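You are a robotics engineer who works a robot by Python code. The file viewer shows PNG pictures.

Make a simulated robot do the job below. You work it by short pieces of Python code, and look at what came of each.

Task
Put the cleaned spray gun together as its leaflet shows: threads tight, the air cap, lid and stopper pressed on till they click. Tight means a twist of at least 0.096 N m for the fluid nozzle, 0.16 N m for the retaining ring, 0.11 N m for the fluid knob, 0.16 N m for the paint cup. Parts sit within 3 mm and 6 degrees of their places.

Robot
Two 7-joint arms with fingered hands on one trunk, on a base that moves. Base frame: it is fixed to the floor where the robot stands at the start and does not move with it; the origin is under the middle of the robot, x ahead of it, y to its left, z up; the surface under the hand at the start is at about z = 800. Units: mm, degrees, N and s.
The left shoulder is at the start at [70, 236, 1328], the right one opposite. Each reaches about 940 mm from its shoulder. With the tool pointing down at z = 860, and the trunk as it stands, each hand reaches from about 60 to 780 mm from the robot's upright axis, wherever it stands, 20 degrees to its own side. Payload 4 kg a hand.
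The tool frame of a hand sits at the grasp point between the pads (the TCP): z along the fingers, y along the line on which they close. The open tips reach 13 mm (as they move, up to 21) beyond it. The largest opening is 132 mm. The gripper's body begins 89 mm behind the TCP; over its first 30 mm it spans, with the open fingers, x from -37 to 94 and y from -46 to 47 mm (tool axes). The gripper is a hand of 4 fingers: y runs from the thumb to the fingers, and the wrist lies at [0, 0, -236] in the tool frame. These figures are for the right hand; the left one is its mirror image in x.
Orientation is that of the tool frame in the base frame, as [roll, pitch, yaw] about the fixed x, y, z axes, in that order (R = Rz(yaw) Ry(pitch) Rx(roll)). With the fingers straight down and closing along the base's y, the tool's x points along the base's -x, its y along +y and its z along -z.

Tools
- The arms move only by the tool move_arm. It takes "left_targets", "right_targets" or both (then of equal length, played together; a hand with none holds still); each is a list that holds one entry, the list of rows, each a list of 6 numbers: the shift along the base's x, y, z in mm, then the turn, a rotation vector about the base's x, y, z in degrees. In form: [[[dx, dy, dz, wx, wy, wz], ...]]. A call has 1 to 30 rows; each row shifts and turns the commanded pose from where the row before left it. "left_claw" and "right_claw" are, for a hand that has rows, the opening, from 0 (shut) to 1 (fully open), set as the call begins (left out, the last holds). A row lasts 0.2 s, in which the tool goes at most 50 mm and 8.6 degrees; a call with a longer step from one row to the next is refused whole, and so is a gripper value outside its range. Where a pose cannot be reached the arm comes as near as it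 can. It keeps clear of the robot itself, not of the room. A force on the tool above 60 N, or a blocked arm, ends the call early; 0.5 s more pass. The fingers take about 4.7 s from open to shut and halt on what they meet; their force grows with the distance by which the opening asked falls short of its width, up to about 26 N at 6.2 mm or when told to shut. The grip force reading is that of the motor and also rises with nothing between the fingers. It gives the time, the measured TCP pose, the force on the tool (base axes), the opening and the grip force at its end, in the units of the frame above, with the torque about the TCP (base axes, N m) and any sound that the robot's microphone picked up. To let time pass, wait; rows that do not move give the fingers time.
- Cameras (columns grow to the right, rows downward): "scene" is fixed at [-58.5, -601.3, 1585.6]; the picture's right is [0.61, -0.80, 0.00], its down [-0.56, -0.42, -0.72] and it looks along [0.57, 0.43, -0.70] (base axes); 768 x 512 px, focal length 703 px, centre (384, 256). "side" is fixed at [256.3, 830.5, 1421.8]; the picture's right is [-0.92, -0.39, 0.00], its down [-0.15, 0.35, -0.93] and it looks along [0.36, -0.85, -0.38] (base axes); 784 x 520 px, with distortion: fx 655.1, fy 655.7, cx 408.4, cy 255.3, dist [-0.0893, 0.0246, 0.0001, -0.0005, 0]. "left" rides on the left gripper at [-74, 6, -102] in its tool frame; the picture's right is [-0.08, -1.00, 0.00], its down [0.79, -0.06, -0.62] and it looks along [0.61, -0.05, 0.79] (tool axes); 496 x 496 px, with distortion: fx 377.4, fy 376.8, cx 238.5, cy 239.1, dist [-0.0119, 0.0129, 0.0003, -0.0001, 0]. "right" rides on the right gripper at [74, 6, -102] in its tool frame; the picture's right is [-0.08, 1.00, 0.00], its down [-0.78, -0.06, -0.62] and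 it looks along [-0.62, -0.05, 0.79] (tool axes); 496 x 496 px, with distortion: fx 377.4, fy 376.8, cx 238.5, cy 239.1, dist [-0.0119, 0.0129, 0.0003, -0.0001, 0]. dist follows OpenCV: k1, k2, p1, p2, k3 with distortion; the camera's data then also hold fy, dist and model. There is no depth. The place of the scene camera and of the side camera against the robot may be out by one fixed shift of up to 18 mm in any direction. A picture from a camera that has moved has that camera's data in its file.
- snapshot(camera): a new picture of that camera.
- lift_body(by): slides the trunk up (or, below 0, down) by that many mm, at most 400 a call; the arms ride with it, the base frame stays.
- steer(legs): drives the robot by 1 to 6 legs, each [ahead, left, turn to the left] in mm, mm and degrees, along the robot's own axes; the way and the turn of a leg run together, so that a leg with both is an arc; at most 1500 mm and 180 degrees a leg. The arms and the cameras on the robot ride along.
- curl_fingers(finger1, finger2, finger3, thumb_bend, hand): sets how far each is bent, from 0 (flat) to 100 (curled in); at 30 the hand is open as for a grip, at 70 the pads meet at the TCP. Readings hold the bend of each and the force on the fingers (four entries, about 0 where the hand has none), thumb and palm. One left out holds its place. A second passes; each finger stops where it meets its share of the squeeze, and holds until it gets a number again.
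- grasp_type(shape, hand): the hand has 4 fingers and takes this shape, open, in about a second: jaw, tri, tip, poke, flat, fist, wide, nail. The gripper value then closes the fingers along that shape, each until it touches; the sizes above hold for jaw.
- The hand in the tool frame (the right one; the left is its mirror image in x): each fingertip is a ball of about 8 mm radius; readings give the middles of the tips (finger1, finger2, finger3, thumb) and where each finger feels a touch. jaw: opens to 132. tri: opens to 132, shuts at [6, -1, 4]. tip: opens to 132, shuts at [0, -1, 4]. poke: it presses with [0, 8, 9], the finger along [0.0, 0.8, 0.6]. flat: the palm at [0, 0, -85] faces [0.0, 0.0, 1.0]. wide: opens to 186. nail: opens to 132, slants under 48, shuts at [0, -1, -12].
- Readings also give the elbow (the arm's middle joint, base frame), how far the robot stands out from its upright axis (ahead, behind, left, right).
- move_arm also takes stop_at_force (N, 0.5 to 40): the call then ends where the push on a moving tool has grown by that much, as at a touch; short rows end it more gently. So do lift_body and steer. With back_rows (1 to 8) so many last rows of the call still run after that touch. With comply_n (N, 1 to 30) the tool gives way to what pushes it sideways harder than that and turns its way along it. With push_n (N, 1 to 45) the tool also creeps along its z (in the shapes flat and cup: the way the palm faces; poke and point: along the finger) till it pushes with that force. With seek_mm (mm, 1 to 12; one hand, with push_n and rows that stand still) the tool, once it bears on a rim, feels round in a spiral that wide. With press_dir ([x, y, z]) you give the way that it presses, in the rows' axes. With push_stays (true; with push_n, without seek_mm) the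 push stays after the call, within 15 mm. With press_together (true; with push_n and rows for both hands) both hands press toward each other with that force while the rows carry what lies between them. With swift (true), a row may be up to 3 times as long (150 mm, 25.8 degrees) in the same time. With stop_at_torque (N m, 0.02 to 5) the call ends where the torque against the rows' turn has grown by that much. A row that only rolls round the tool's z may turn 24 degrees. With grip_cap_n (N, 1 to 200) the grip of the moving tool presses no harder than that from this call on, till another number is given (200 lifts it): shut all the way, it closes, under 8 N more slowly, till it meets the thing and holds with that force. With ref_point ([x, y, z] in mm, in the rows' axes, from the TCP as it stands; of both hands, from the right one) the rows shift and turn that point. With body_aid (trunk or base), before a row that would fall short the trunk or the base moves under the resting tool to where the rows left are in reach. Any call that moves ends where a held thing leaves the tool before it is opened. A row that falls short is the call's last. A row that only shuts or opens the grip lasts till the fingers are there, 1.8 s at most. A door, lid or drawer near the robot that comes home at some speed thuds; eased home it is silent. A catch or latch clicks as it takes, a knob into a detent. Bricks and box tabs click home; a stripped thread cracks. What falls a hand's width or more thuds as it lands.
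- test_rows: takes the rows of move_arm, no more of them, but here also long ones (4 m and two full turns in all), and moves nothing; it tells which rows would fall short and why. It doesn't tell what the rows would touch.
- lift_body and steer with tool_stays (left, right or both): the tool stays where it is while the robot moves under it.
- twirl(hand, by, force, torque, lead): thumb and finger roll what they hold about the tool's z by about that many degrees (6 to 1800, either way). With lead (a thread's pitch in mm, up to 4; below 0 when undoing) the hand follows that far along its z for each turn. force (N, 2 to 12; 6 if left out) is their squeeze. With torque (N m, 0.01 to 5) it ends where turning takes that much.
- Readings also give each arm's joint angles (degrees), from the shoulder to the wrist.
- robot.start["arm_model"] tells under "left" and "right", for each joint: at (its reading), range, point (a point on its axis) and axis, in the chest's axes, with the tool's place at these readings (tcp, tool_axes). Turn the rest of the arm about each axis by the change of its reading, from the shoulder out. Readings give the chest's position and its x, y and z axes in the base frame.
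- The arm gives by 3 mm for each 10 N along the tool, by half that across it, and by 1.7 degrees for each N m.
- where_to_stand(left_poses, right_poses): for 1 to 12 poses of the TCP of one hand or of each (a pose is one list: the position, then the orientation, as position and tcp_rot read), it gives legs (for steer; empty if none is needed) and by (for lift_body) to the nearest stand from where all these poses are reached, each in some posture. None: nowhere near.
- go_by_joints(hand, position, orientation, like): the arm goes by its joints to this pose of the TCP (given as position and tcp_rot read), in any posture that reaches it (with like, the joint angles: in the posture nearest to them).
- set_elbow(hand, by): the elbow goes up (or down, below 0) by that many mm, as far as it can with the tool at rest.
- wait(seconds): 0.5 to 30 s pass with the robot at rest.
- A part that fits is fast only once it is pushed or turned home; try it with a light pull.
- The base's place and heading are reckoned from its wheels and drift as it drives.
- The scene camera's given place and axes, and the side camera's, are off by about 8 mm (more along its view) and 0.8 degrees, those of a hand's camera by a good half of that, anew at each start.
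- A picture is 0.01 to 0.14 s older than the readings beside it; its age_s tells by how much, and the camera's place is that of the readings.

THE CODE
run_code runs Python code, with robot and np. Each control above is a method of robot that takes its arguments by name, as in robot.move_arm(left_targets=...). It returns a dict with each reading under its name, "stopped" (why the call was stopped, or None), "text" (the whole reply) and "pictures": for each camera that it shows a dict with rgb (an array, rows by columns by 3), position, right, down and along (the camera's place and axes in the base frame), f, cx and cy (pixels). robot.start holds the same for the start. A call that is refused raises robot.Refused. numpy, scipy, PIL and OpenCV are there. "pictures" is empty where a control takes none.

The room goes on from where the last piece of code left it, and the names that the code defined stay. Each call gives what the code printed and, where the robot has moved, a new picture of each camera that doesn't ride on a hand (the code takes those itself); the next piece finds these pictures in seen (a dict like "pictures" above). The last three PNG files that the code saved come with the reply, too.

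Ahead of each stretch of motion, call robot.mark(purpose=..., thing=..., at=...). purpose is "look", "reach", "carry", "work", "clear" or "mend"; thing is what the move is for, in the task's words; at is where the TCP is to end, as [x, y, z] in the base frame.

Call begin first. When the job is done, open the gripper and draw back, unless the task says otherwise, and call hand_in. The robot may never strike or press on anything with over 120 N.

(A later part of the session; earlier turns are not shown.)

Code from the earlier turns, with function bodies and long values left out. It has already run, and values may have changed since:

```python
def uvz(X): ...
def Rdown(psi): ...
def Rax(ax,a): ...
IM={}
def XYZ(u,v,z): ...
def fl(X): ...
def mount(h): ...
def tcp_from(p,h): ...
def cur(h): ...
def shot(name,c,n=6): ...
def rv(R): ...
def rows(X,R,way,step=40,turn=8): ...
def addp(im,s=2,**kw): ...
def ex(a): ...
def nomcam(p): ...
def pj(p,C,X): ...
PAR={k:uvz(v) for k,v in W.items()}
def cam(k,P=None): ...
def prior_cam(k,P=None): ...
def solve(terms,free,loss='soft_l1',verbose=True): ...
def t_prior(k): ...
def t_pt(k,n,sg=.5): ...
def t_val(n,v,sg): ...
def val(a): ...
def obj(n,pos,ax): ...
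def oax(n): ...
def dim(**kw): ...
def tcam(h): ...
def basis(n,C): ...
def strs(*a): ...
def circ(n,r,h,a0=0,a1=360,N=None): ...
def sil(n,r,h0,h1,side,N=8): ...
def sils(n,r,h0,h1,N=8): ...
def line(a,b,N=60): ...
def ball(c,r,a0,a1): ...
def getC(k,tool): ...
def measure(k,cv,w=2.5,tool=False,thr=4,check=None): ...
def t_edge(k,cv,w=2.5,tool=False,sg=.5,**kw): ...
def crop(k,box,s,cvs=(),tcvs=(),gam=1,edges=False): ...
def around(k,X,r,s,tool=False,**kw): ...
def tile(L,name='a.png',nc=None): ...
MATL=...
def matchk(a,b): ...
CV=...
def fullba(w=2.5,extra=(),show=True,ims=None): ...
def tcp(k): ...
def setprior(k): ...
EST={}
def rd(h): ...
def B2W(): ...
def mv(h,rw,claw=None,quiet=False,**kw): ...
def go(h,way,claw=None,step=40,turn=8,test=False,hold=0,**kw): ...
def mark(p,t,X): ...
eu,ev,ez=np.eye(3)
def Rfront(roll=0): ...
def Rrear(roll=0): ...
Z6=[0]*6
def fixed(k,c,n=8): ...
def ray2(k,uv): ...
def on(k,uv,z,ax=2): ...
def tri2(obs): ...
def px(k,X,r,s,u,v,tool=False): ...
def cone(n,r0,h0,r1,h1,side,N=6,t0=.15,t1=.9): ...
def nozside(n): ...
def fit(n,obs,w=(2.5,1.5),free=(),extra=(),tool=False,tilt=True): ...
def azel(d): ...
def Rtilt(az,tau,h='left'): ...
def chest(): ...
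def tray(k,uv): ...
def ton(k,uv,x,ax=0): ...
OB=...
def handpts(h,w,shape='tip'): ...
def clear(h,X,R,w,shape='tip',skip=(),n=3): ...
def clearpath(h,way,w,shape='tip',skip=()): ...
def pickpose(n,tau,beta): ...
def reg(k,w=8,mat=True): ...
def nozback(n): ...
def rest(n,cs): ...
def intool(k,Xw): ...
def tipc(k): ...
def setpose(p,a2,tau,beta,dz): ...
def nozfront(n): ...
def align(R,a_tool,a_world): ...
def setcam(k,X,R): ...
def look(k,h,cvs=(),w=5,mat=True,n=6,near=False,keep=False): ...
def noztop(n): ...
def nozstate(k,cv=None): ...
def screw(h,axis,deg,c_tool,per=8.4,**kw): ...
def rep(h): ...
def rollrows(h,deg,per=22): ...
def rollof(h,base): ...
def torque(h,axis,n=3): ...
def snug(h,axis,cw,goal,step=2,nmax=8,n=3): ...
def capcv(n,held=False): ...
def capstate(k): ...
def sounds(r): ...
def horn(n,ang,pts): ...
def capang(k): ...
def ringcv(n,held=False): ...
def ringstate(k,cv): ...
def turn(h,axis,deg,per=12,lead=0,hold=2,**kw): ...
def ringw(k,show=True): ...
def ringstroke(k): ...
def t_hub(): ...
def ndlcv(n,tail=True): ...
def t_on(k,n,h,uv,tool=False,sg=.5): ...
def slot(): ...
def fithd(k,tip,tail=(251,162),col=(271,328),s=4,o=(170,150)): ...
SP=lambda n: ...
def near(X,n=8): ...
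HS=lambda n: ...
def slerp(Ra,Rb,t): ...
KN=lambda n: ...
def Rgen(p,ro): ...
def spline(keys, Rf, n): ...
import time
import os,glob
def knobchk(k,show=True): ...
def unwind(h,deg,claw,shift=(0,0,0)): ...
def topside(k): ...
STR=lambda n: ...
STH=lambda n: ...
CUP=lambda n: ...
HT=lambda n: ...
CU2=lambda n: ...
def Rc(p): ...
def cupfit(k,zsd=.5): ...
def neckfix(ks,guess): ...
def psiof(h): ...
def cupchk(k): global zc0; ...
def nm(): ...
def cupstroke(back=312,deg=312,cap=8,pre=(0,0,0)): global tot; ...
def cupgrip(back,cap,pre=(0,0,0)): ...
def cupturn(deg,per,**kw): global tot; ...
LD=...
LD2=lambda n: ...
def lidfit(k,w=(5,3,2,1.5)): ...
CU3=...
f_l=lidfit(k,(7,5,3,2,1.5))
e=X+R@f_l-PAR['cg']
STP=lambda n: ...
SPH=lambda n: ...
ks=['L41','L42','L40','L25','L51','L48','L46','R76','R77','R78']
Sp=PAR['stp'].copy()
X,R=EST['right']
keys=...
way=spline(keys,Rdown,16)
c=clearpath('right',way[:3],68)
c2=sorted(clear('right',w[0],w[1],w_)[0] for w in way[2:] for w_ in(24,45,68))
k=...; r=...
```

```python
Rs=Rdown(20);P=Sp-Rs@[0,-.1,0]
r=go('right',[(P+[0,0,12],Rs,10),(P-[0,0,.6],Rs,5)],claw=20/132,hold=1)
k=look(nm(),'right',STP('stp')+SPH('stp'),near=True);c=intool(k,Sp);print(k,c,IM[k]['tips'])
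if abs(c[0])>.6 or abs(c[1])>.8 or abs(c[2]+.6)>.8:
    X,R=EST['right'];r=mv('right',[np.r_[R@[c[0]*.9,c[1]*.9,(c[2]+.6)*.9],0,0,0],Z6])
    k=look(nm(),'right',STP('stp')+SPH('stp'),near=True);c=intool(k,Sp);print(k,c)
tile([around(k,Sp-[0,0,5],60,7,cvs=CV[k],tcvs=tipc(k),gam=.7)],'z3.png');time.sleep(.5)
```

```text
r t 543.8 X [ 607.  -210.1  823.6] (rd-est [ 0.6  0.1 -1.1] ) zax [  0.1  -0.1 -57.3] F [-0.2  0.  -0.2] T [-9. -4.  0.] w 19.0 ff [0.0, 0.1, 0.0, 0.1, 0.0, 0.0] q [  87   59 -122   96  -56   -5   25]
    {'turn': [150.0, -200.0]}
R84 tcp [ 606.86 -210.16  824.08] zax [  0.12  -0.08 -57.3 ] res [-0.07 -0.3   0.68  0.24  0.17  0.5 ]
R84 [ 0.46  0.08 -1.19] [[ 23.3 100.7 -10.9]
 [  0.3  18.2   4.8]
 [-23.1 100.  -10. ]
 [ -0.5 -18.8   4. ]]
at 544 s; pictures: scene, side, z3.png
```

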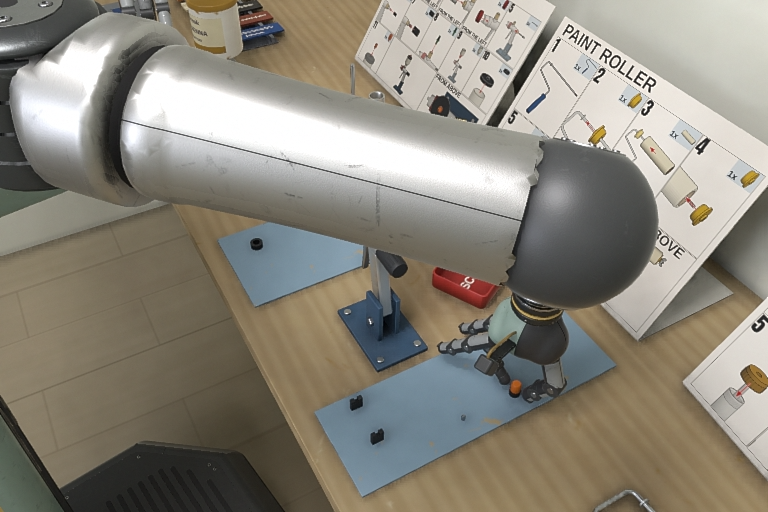

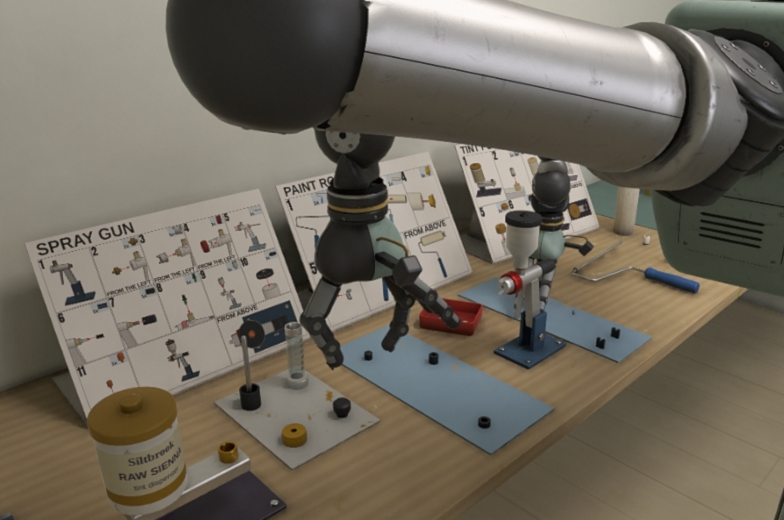

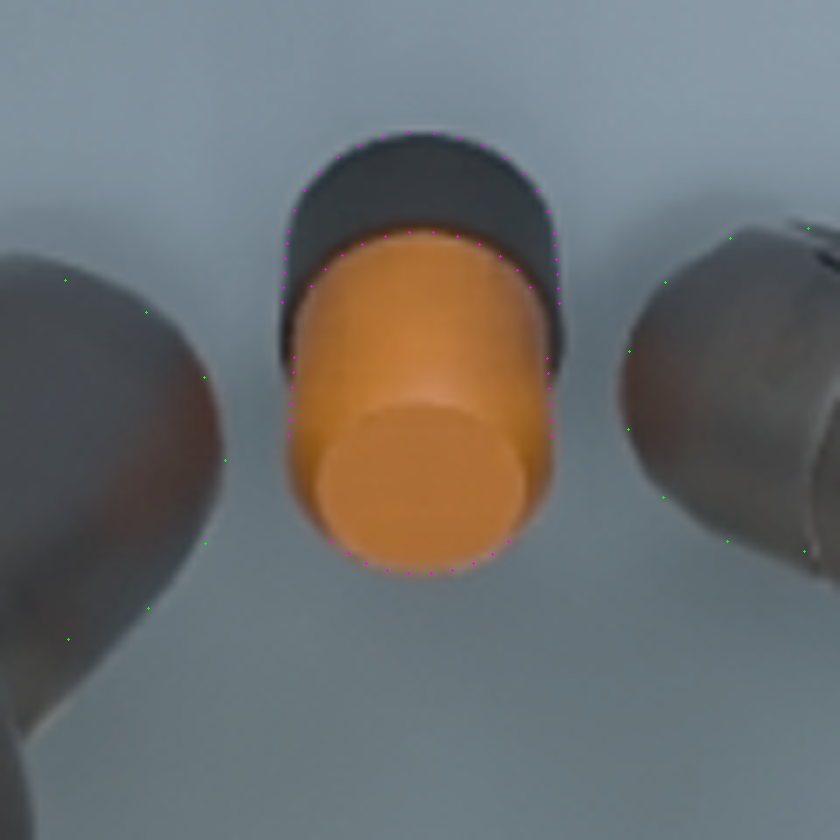

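```python
r=mv('right',[Z6]*8,claw=0,grip_cap_n=4.5)
ka=look(nm(),'right',SPH('stp')[2:],near=True)
if r['right_finger forces'][1]>2.5 and r['right_gripper_width']>5:
    X,R=EST['right'];mark('carry','stopper',PAR['lg']+[0,0,12])
    r=go('right',[(X+[0,0,12],R,4),(X+[0,0,28],R,8)])
    k=look(nm(),'right',SPH('stp')[2:])
    tile([around(k_,np.array([0,0,8.]),55,8,tool=True,gam=.8) for k_ in(ka,k)],'z4.png');time.sleep(.5)
```

```text
r t 546.2 X [ 606.6 -210.   823.9] (rd-est [-0.2  0.2 -0.2] ) zax [  0.2  -0.1 -57.3] Fm [-0.  -0.1  0.2] T [-27. -12. -50.] w 6.1 ff [0.0, 5.4, 0.0, 0.0, 5.5, 0.0] q [  87   59 -122   96  -56   -5   25]
    {'right_touch': [None, [1.2, 6.9, 5.0], None, [-1.2, -5.5, 3.9]], 'turn': [150.0, -200.0]}
R85 tcp [ 606.64 -210.08  824.01] zax [  0.19  -0.08 -57.3 ] res [-0.01 -0.24  0.13  0.05 -0.17  0.47]
r t 547.6 X [ 606.4 -210.7  852.2] (rd-est [-0.3 -0.6  0.2] ) zax [  0.2   0.  -57.3] F [ 0.1 -0.4  0.1] T [14. 17. 40.] w 6.1 ff [0.0, 5.4, 0.0, 0.0, 5.4, 0.1] q [  90   61 -121   99  -60   -5   26]
    {'right_touch': [None, [1.0, 6.7, 5.4], None, [-1.2, -6.1, 3.8]], 'turn': [150.0, -200.0]}
R86 tcp [ 605.81 -210.55  851.48] zax [  0.17   0.04 -57.3 ] res [-0.77  0.28 -1.03 -0.29  0.06  0.01]
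at 548 s; pictures: scene, side, z4.png
```

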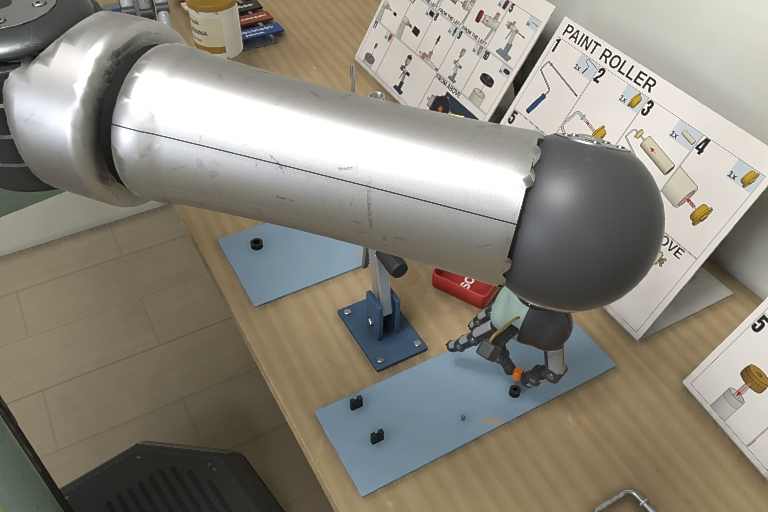

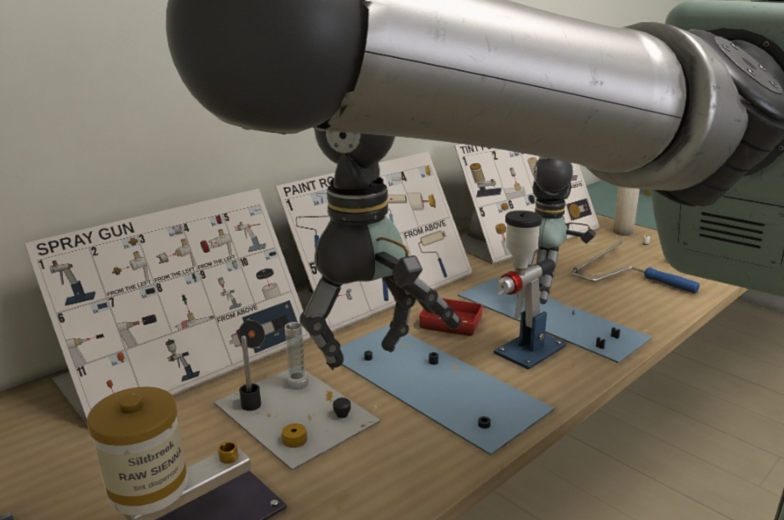

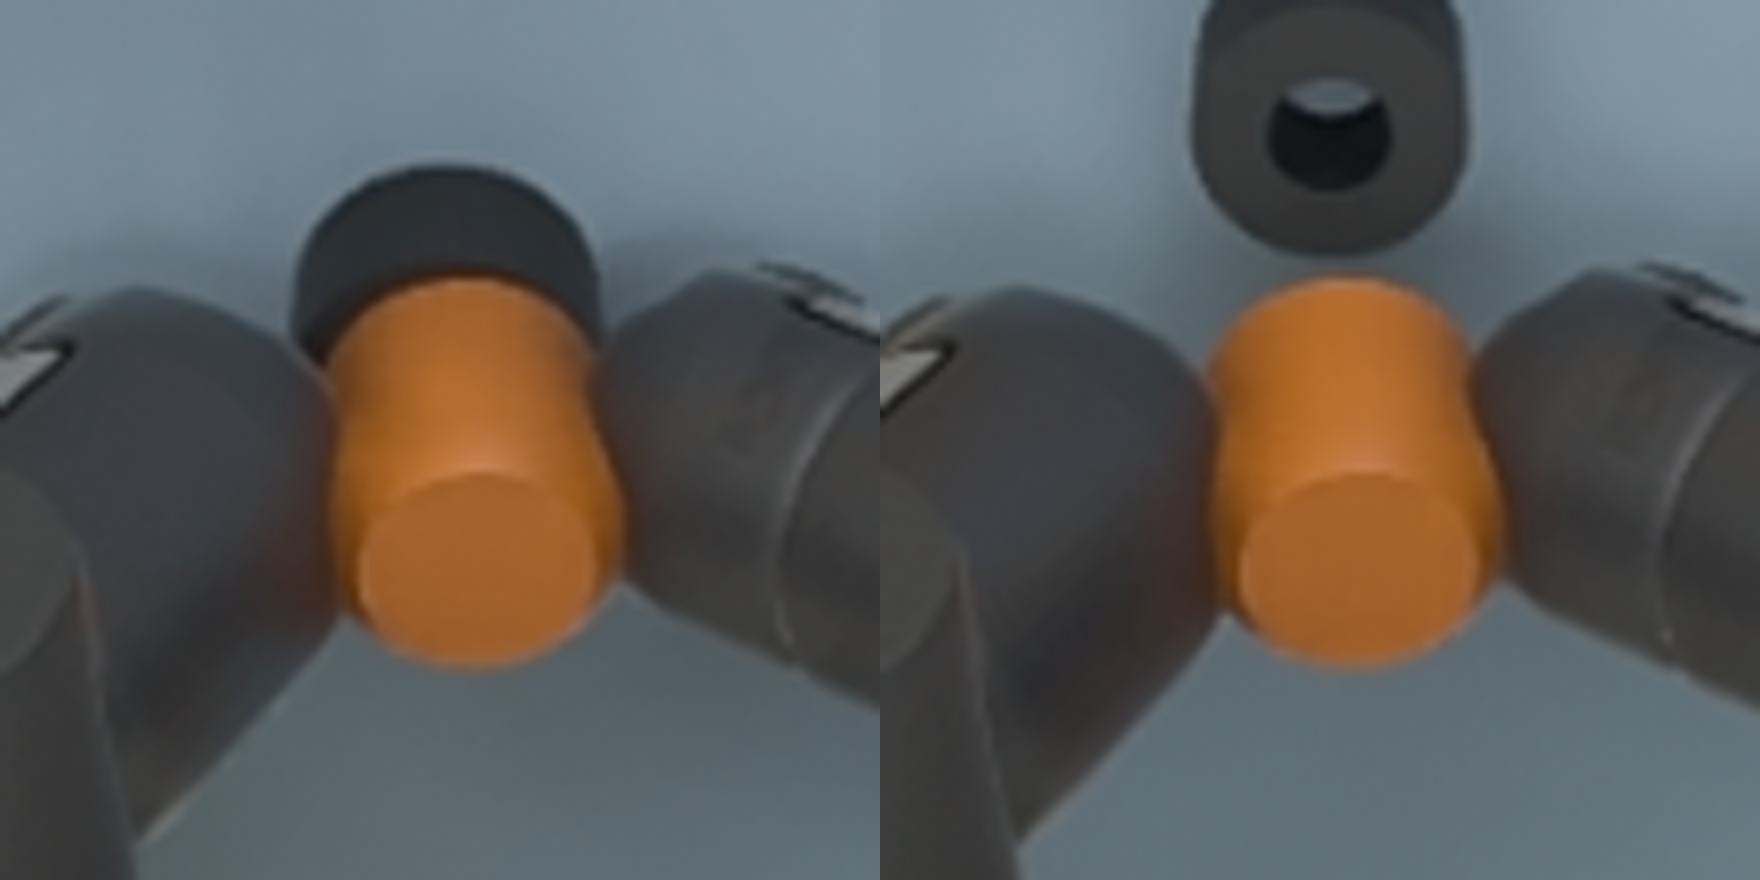

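```python
dim(p_rt=5.0,p_ht=.5)
HP=lambda n:[circ(n,'p_rt','p_ht',120,240),circ(n,'p_rt','p_ht',-70,70),circ(n,'p_r','p_h',-65,65)]+sils(n,'p_r',-3,-1.8,3)
obj('hp',intool('R84',Sp),[0,0,-1])
for ww in(3,2,1.5): solve([t_edge('R84',c,ww,True) for c in HP('hp')],['p_rt','p_ht','p_h'],verbose=False)
print(val('p_rt'),val('p_ht'),val('p_h'),PAR['hp'])
zp=PAR['hp'][2]
def stfit(k,sd=.3):
    fit('hp',[(k,HP('hp'))],w=(4,3,2,1.5),tool=True,extra=[(lambda:np.array([(PAR['hp'][2]-zp)/sd]),['hp'],1)]);f=PAR['hp']+oax('hp')*(-20);print('stem end in tool',f);return f
stfit('R84');f_p=stfit('R86')
X,R=EST['right'];Rp=align(Rdown(10),-oax('hp'),-ez);H=PAR['lg'].copy()
P=H+[0,0,9]-Rp@f_p
keys=[(0,X,(0,)),(4,[606,-200,970],(.2,)),(8,[585,-150,1100],(.5,)),(12,[530,-35,1130],(.9,)),(14,[508,12,1122],(1,)),(16,P,(1,))]
way=spline(keys,lambda t:slerp(R,Rp,t),17)
c=clearpath('right',way,7,skip=['stopper']);print(c,len(rows(X,R,way,50,8.6)))
if c[0][0]>12 and np.linalg.norm(oax('hp')[:2])<.1:
    r=go('right',way,hold=1)
    LD3=lambda n:[circ(n,'l_r','l_hb',-80,80),circ(n,'l_r','l_h',160,200),circ(n,'l_rh',0,-90,90)]
    k=look(nm(),'right',LD3('lg')+CU3('cg')[:1]);f_p=stfit(k)
    X,R=EST['right'];print('stem',X+R@f_p-H,'axis',R@oax('hp')*57.3)
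    tile([crop(k,[0,0,496,496],2,cvs=CV[k]+MATL),around(k,np.array([0,0,15.]),55,9,tool=True,gam=.7,cvs=CV[k],tcvs=HP('hp'))],'z5.png');time.sleep(.5)
```

```text
4.991218370368552 0.7636401890097282 -12.411426062827392 [ 0.46  0.08 -1.19]
hp [ 0.46  0.11 -1.21] +- [0.18 0.06 0.26] ax [ -0.04  -0.09 -57.3 ] [0.47 0.57] {} rms 0.3 47
stem end in tool [ 0.47  0.14 18.79]
hp [ 0.14  1.3  -1.18] +- [0.19 0.06 0.26] ax [  0.15   2.82 -57.23] [0.46 0.56] {} rms 0.78 49
stem end in tool [ 0.09  0.32 18.8 ]
[(15.8, 'cupg'), (41.8, 'table'), (45.9, 'tail'), (62.7, 'gun')] 17
r t 552.4 X [ 506.1   14.9 1106.5] (rd-est [-0.2  0.1 -0.1] ) zax [ -1.    2.9 -57.2] F [ 0.3  0.3 -0.5] T [45. -2. 20.] w 6.0 ff [0.0, 5.3, 0.0, 0.0, 5.4, 0.0] q [ 127   39 -115  130  -68   21   89]
    {'right_touch': [None, [1.4, 6.9, 4.7], None, [-0.5, -5.8, 4.6]], 'turn': [80.0, -260.0]}
R87 tcp [ 506.9    15.21 1107.18] zax [ -1.03   2.89 -57.22] res [ 1.27  0.51  1.1  -0.52  0.31  0.18]
hp [ 0.16  1.16 -1.16] +- [0.19 0.06 0.27] ax [ -0.22   2.61 -57.24] [0.46 0.54] {} rms 0.7 48
stem end in tool [ 0.23  0.25 18.82]
stem [0.32 0.31 9.57] axis [ 0.8  -0.28 57.29]
at 552 s; pictures: scene, side, z5.png
```

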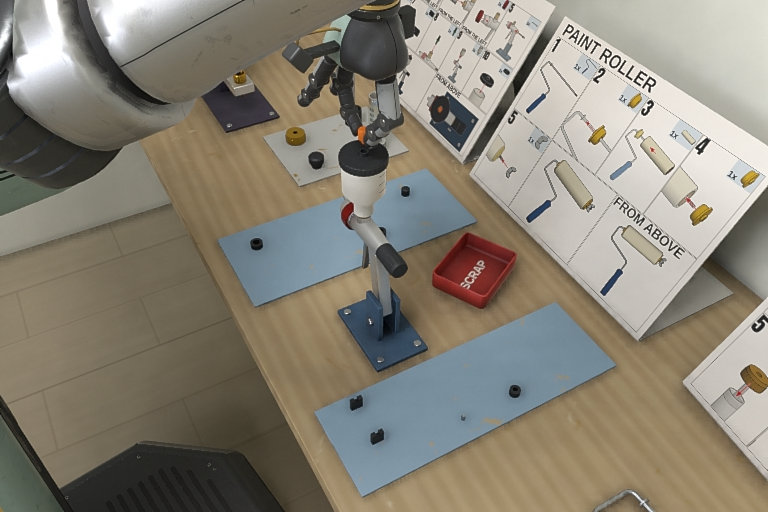

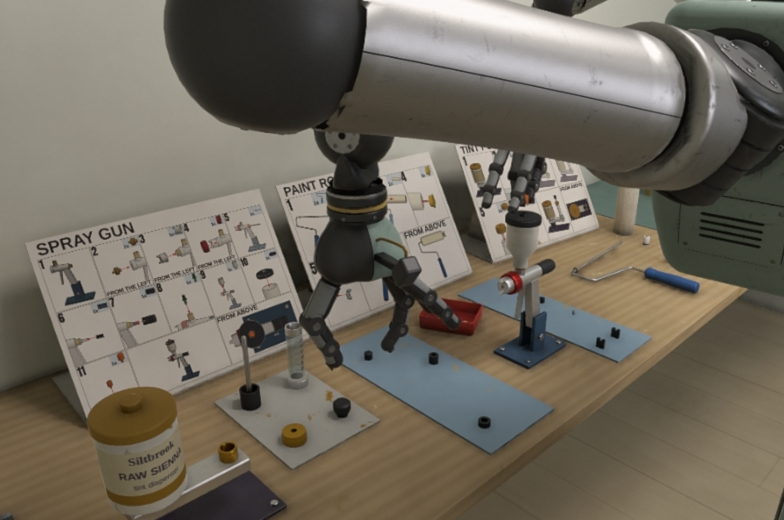

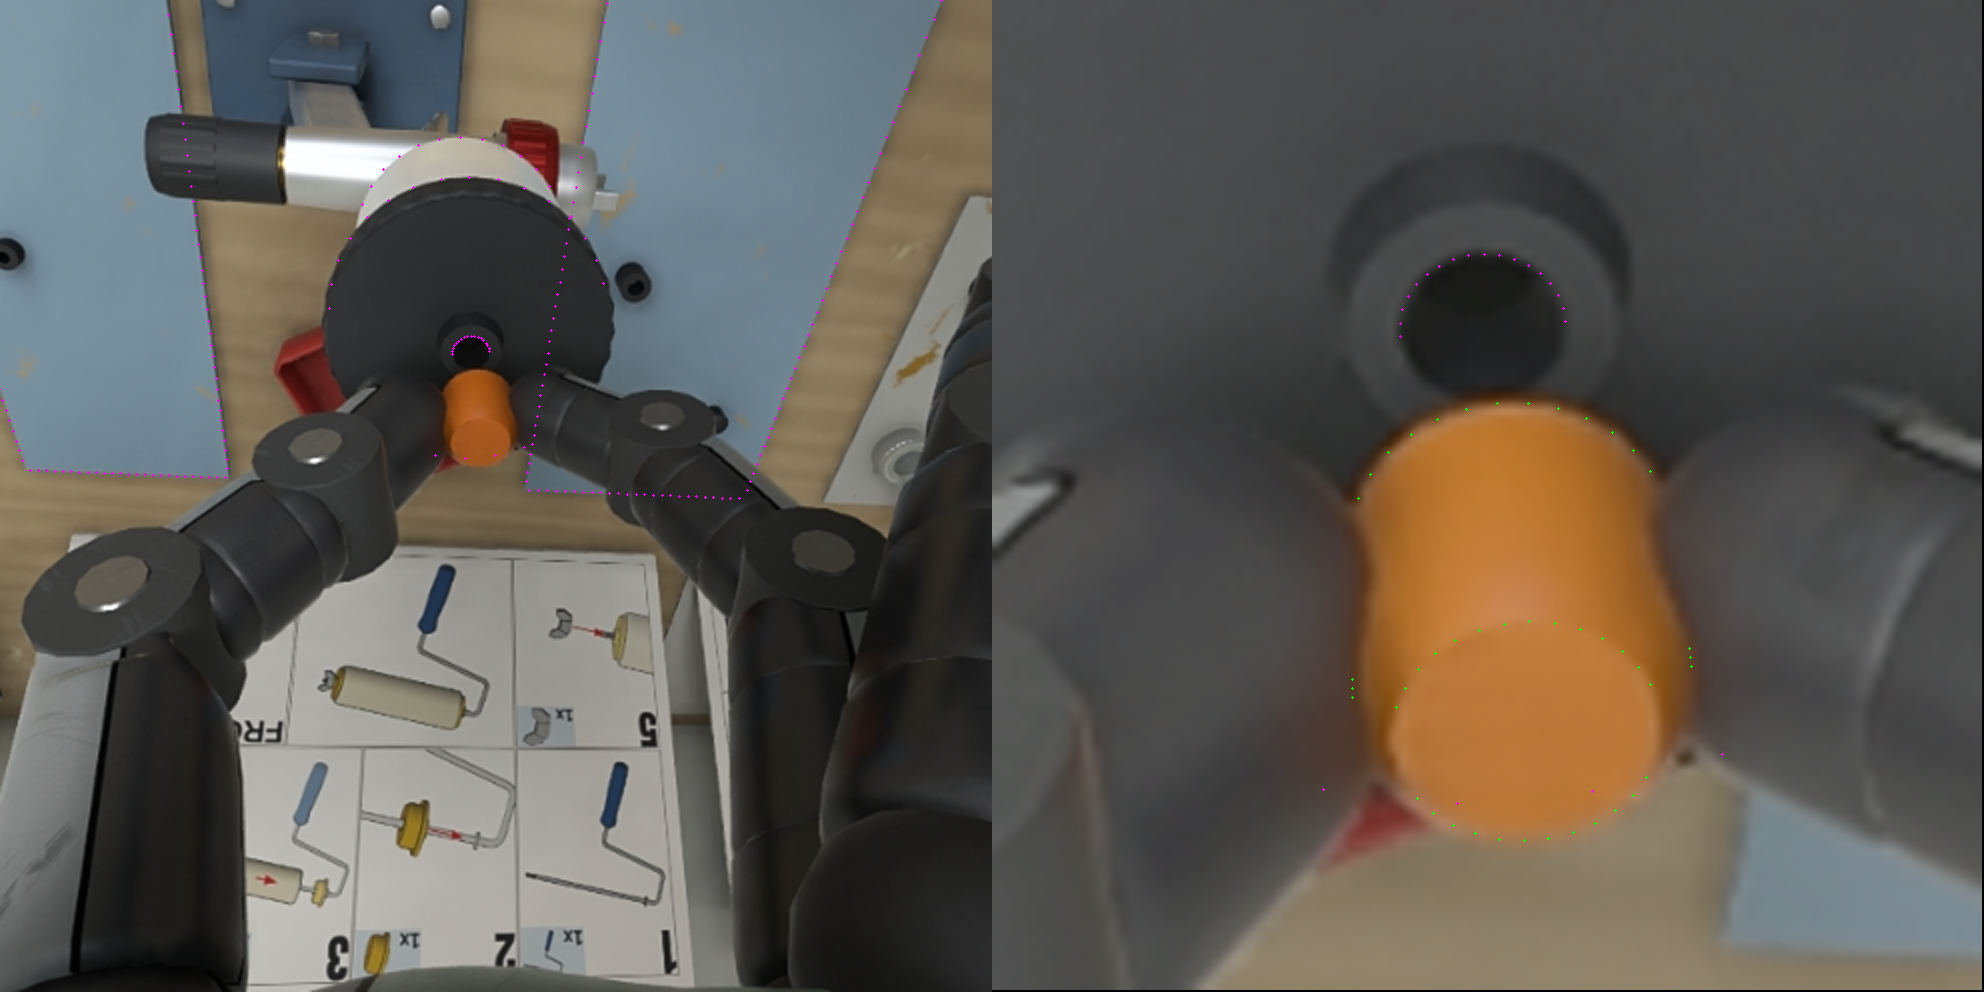

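```python
X,R=EST['right'];e=X+R@f_p-H
r=go('right',[(X-[e[0]*.6,e[1]*.7,e[2]-2],R,3)],hold=1)
LD4=LD3('lg')[:1]+CU3('cg')[:1]
k=look(nm(),'right',LD4,near=True);f_p=stfit(k)
X,R=EST['right'];e=X+R@f_p-H;print('stem',e,'axis',R@oax('hp')*57.3)
if np.hypot(*e[:2])<1.1:
    mark('work','stopper',X-[0,0,10])
    X1=X-[e[0]*.8,e[1]*.8,1.5]
    r=go('right',[(X1,R,.8),(X1-[0,0,9.5],R,1)],stop_at_force=2.5,hold=2);print(sounds(r))
    k=look(nm(),'right',LD4,near=True);f_p=stfit(k,.6)
    X,R=EST['right'];print('stem',X+R@f_p-H,'head bottom',X+R@(PAR['hp']+oax('hp')*val('p_h'))-H,'axis',R@oax('hp')*57.3)
    fixed('C24','scene')
    tile([around(k,np.array([0,0,12.]),50,8,tool=True,gam=.6,tcvs=HP('hp')),around('C24',H,25,16,gam=.7)],'z6.png');time.sleep(.5)
```

```text
r t 553.4 X [ 506.2   16.2 1099.8] (rd-est [-0.5  1.2  0.2] ) zax [ -1.    2.8 -57.2] F [0.4 0.3 0.5] T [-13.   5. -10.] w 6.0 ff [0.1, 5.4, 0.0, 0.0, 5.5, 0.0] q [ 126   39 -115  130  -68   20   89]
    {'right_touch': [None, [0.9, 6.4, 4.3], None, [-1.0, -5.8, 4.8]], 'turn': [80.0, -260.0]}
R88 tcp [ 506.03   15.48 1099.76] zax [ -1.05   2.87 -57.22] res [-0.23 -1.1  -0.   -0.38  0.17  0.96]
hp [ 0.19  1.17 -1.25] +- [0.19 0.06 0.27] ax [ -0.24   2.5  -57.24] [0.48 0.55] {} rms 0.88 47
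stem end in tool [ 0.27  0.29 18.73]
stem [-0.61  0.61  2.24] axis [ 0.85 -0.37 57.29]
r t 556.8 X [ 506.3   15.  1090.8] (rd-est [0. 0. 0.] ) zax [ -1.    2.8 -57.2] F [-0.2  0.5  0.9] T [ 5. 13.  0.] w 6.0 ff [0.1, 5.6, 0.1, 0.0, 5.8, 0.1] q [ 124   39 -116  130  -68   19   89]
  STOP stopped in row 14 (right hand): the force on the tool changed by as much as was asked; the commanded pose now lies on the row's line, as far along as the tool got {'right_touch': [None, [1.1, 7.2, 5.3], None, [-0.6, -5.8, 5.5]], 'turn': [80.0, -260.0]}
{}
R89 tcp [ 507.51   15.28 1090.45] zax [ -1.06   2.85 -57.22] res [ 1.67 -0.08 -0.63  0.74 -0.22  1.  ]
hp [ 0.14  1.2  -1.32] +- [0.29 0.06 0.42] ax [ -1.56   2.48 -57.22] [0.52 0.57] {} rms 0.88 48
stem end in tool [ 0.68  0.33 18.66]
stem [ 0.46  0.36 -6.99] head bottom [0.74 0.35 0.59] axis [ 2.17 -0.13 57.26]
at 557 s; pictures: scene, side, z6.png
```

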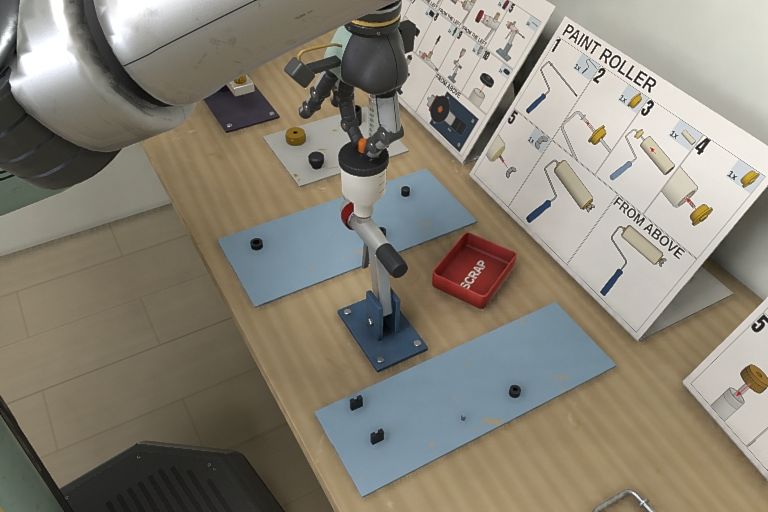

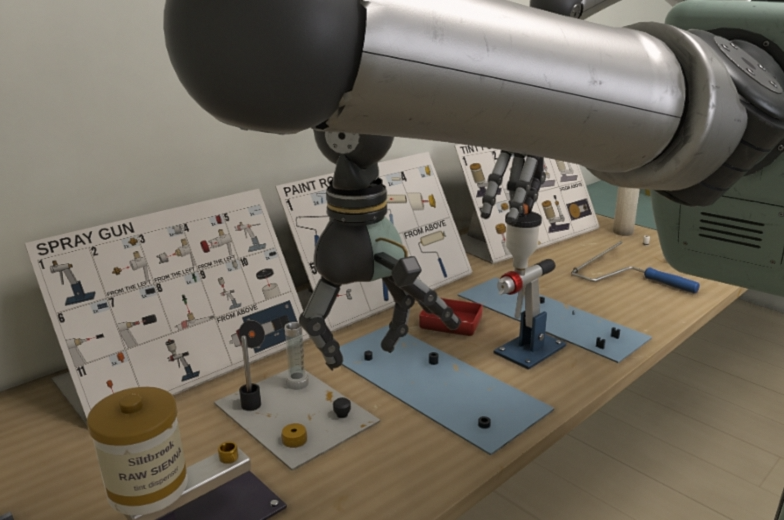

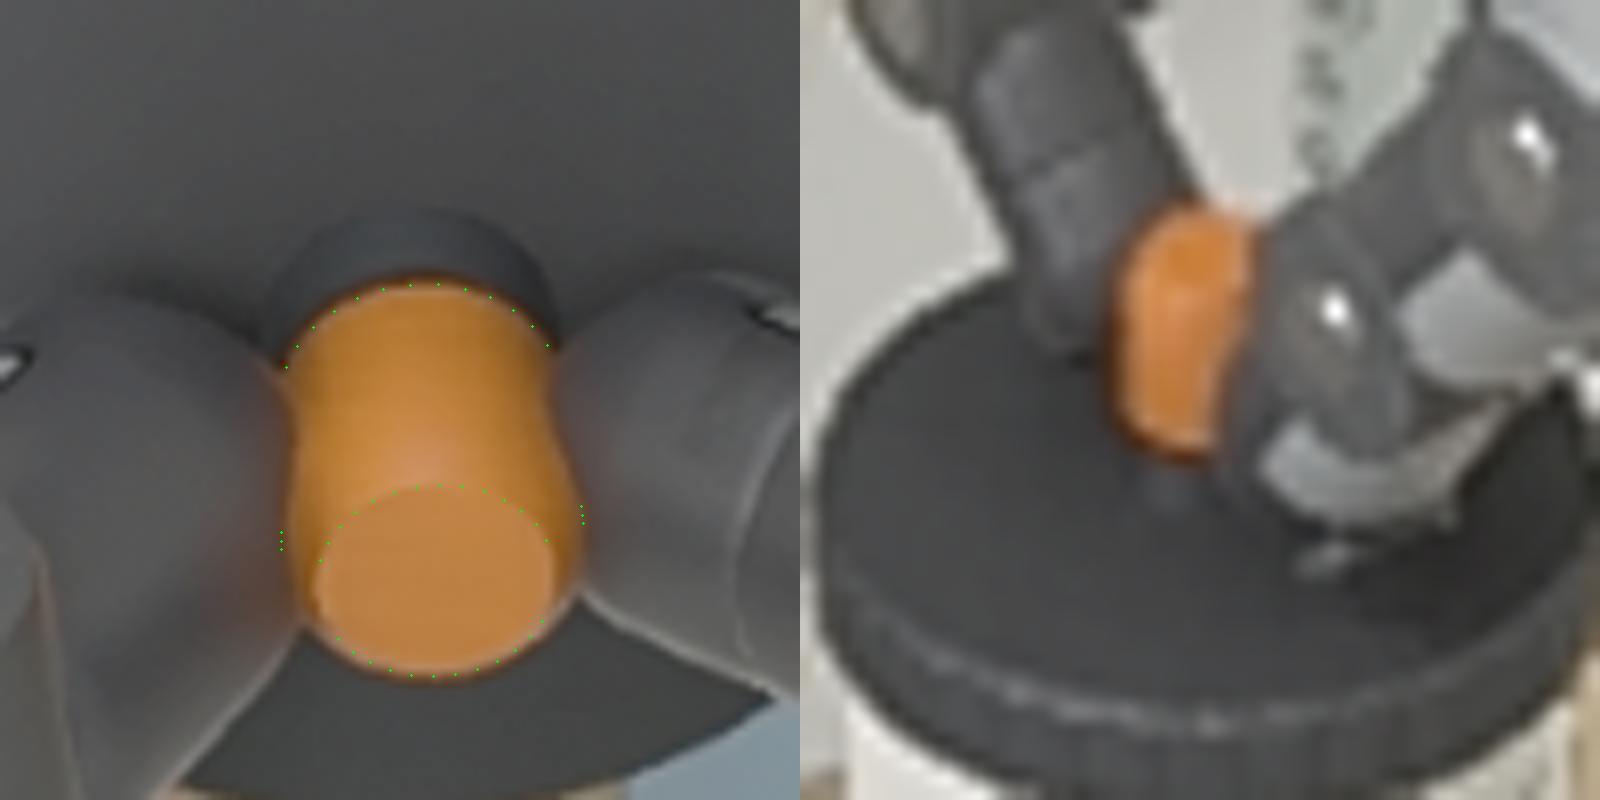

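```python
r=mv('right',[Z6]*8,claw=0,grip_cap_n=10,push_n=8,press_dir=-ez);print(sounds(r),uvz(r['right_contact_force']))
k=look(nm(),'right',LD4,near=True);f_p=stfit(k,1)
X,R=EST['right'];print('head bottom',X+R@(PAR['hp']+oax('hp')*val('p_h'))-H,'axis',R@oax('hp')*57.3)
fixed('C25','scene')
tile([around(k,np.array([0,0,12.]),50,8,tool=True,gam=.6,tcvs=HP('hp')),around('C25',H,25,16,gam=.7)],'z7.png');time.sleep(.5)
```

```text
r t 558.5 X [ 507.6   15.4 1089.6] (rd-est [0. 0. 0.] ) zax [ -0.9   2.7 -57.2] Fm [-0.5 -1.4  6.5] T [-93.  14.  30.] w 8.0 ff [0.0, 10.9, 0.1, 0.0, 15.9, 0.0] q [ 124   39 -116  130  -68   18   89]
    {'right_touch': [None, [0.3, 7.0, 5.0], None, [-1.2, -9.4, 7.6]], 'turn': [80.0, -260.0]}
{} [-0.93 -1.61  6.6 ]
R90 tcp [ 507.56   14.91 1089.36] zax [ -0.9    2.71 -57.23] res [ 0.03 -0.57 -0.22 -0.59  0.44  0.43]
hp [ 0.25  1.12 -2.31] +- [0.36 0.06 0.52] ax [ -1.58   2.47 -57.22] [0.53 0.57] {} rms 0.66 45
stem end in tool [ 0.8   0.26 17.66]
head bottom [ 0.75 -0.19  0.49] axis [ 2.03 -0.   57.26]
at 559 s; pictures: scene, side, z7.png
```

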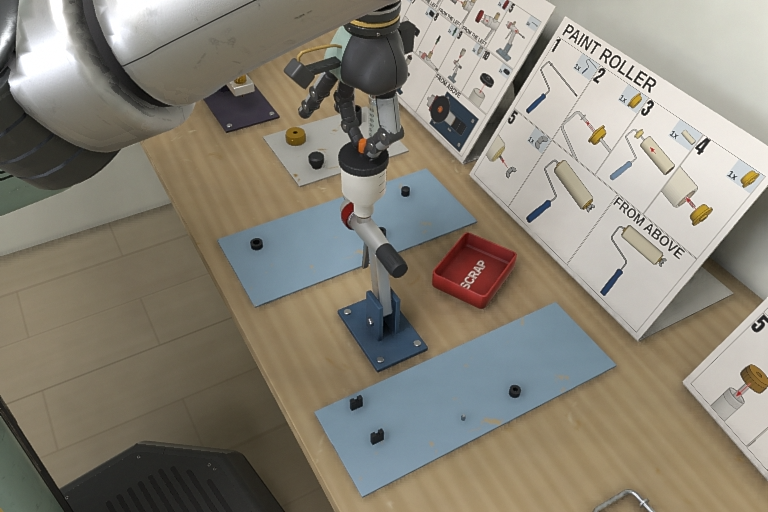

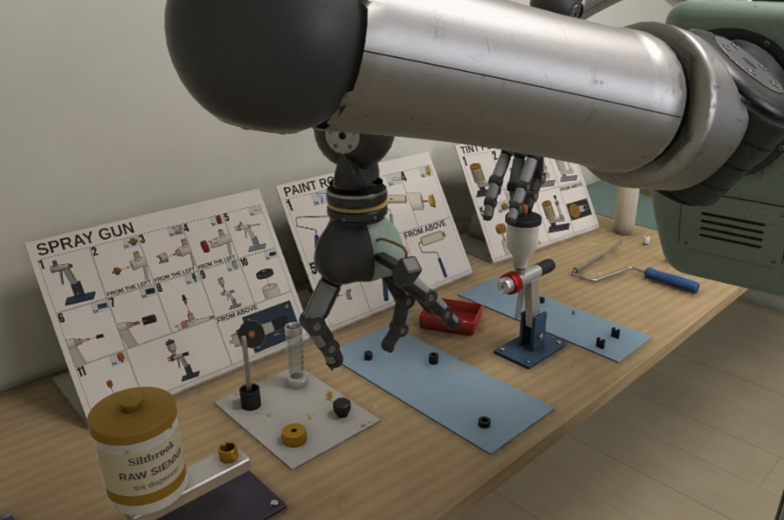

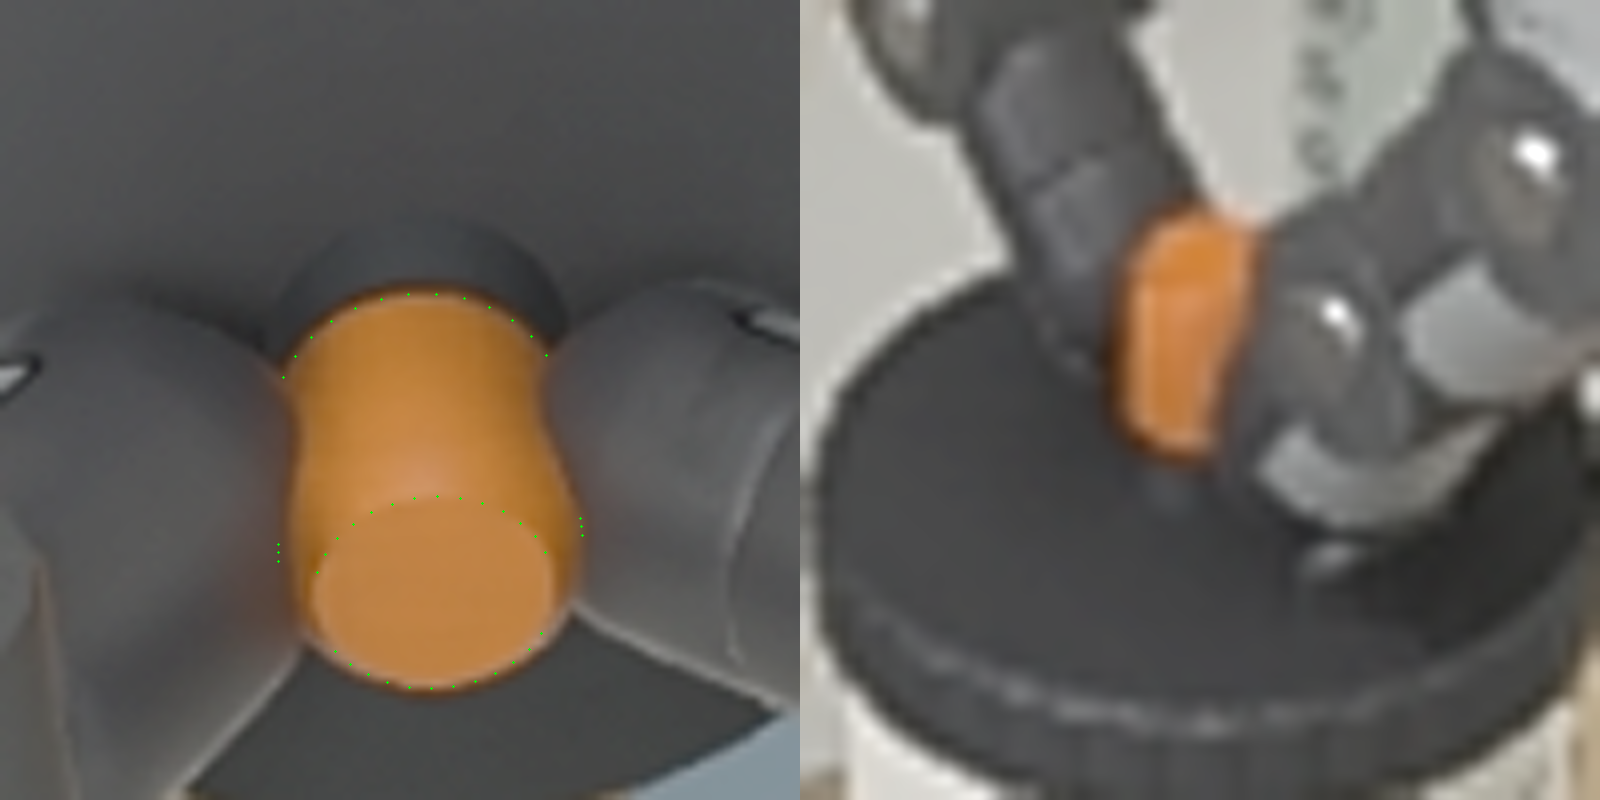

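```python
X,R=EST['right'];mark('work','stopper',H+[0,0,26])
Rq=Rdown(10);top=H+[0,0,13.9]
rw=[[0,0,.7,0,0,0],Z6,Z6]+rows(X+[0,0,.7],R,[(X+[0,0,10],R,5),(top+[0,0.2,17.5],Rq,5)])+[Z6]
r=mv('right',rw,claw=20/132)
k=look(nm(),'right',LD4+LD3('lg')[1:2])
obj('pg',H+[0,0,13.1],[0,0,1])
def stopchk(k):
    fit('pg',[(k,HP('pg')[:3]+sils('pg','p_r',-10,-2,8))],w=(3,2,1.5),extra=[(lambda:(PAR['pg']+oax('pg')*(-16)-H)[:2]/.15,['pg','pg_t'],2)]);print('head bottom',PAR['pg']+oax('pg')*val('p_h')-H)
stopchk(k);print(intool(k,PAR['pg']));k_pre=k
fixed('C26','scene');fixed('S26','side')
tile([around(k,H+[0,0,5],50,8,gam=.6,cvs=HP('pg')),around('C26',H,25,16,gam=.7)],'z8.png');time.sleep(.5)
```

```text
r t 561.4 X [ 505.8   17.  1108.1] (rd-est [-0.2  0.7 -2.1] ) zax [ -0.1   0.3 -57.3] F [-0.   0.9 -0.4] T [27. 12.  0.] w 21.4 ff [0.1, 0.1, 0.0, 0.0, 0.0, 0.1] q [ 126   37 -114  130  -70   21   90]
    {'turn': [80.0, -260.0]}
R91 tcp [ 506.58   16.68 1107.33] zax [ -0.18   0.3  -57.3 ] res [ 1.31 -0.21 -1.03 -0.69  0.54  0.11]
pg [ 505.16   16.47 1093.9 ] +- [0.3  0.07 0.5 ] ax [-0.6   0.8  57.29] [0.57 0.49] {} rms 0.89 56
head bottom [-0.68  0.25  2.66]
[ 1.4  -0.03 13.44]
at 561 s; pictures: scene, side, z8.png
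```

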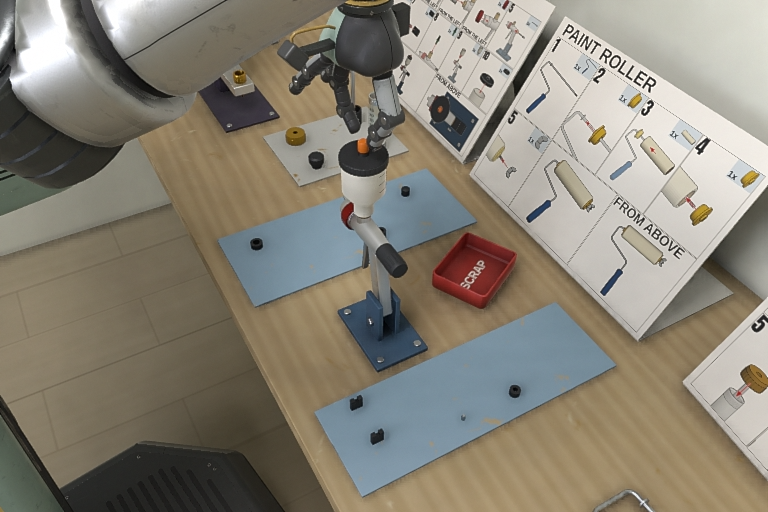

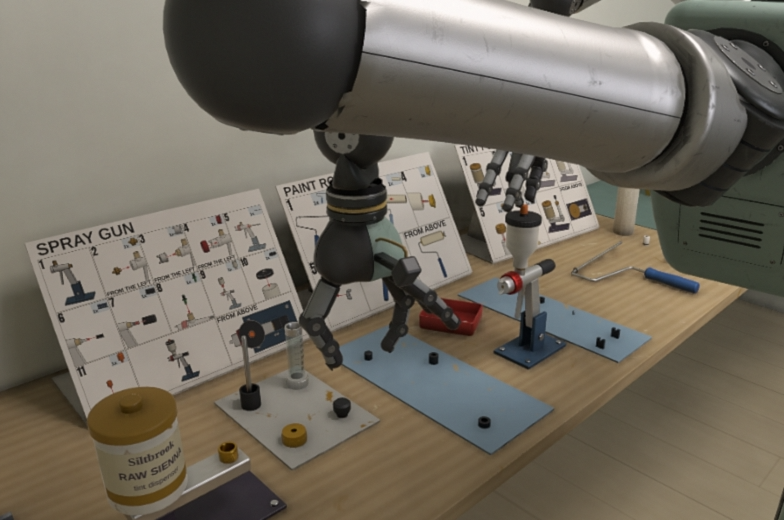

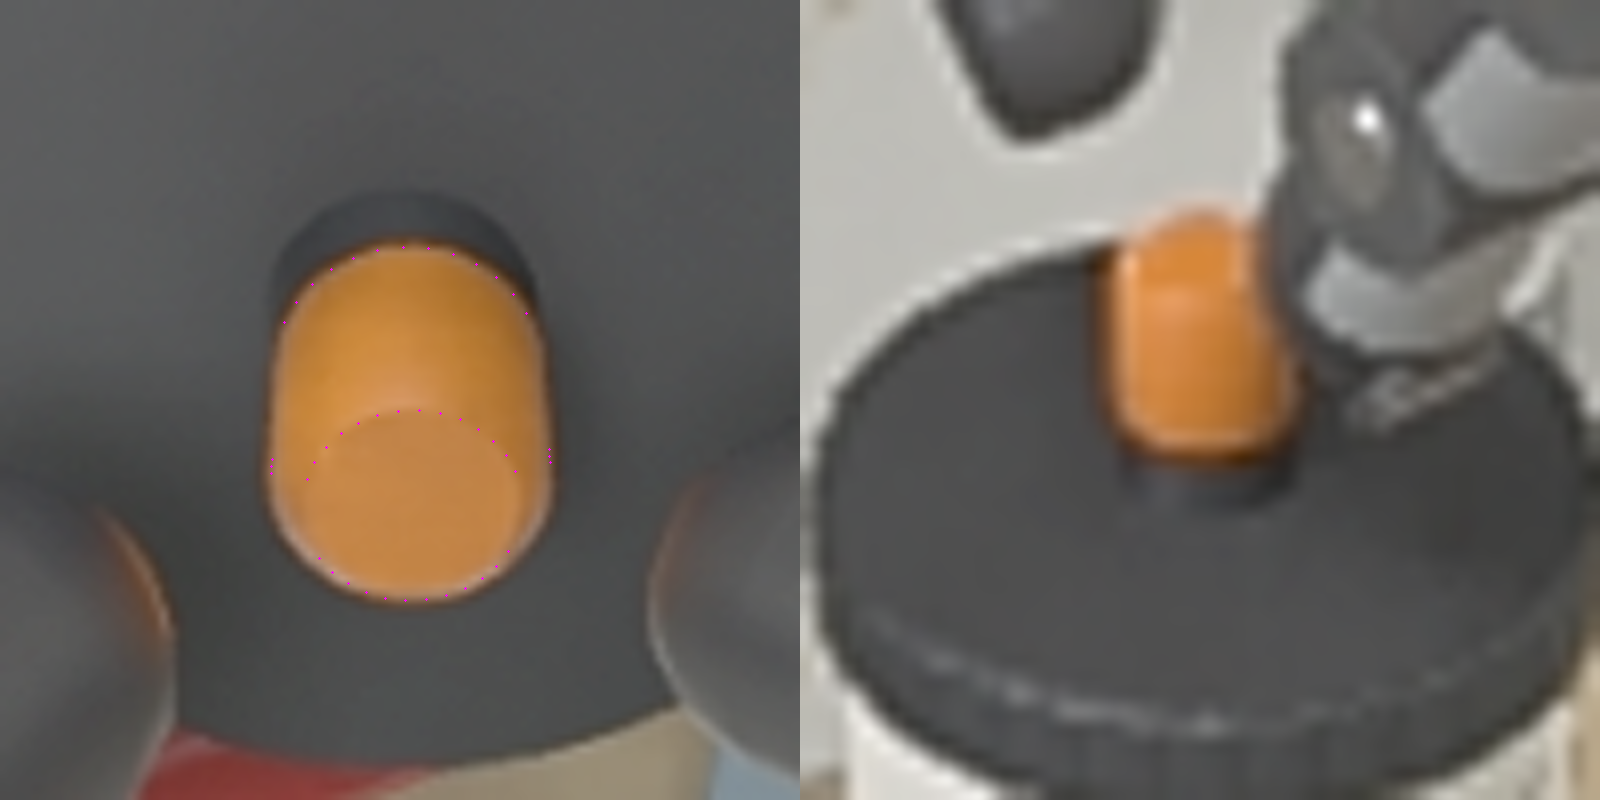

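```python
r=mv('right',[[-.6,0,1.5,0,0,0]]+[Z6]*5,claw=0,grip_cap_n=12)
r=mv('right',[Z6]*8,push_n=10);print(sounds(r),uvz(r['right_contact_force']))
k=look(nm(),'right',LD4,near=True)
fixed('C27','scene')
tile([around(k,H+[0,0,5],50,8,gam=.6,cvs=HP('pg')),around('C27',H,25,16,gam=.7)],'z9.png');time.sleep(.5)
```

```text
r t 563.1 X [ 505.4   17.6 1108.4] (rd-est [-0.5  1.  -0.4] ) zax [ -0.3   0.3 -57.3] Fm [-0.1 -0.  -0. ] T [9. 4. 0.] w 0.2 ff [0.0, 0.0, 0.0, 0.1, 0.0, 0.0] q [ 126   37 -114  130  -70   22   90]
    {'turn': [80.0, -260.0]}
r t 564.8 X [ 505.6   17.1 1103.8] (rd-est [0. 0. 0.] ) zax [ -0.3   0.3 -57.3] Fm [-0.9 -1.1  7.6] T [  4.  -9. -20.] w 0.2 ff [0.0, 0.1, 0.0, 0.0, 11.9, 0.1] q [ 126   37 -114  130  -70   21   90]
    {'right_touch': [None, None, None, [0.2, -4.4, 10.1]], 'turn': [80.0, -260.0], 'heard': 'snap'}
{'heard': 'snap'} [-1.49 -1.09  9.2 ]
R92 tcp [ 505.4    16.5  1103.68] zax [ -0.19   0.28 -57.3 ] res [-0.47 -1.04 -0.29  0.09 -0.46  0.46]
at 565 s; pictures: scene, side, z9.png
```

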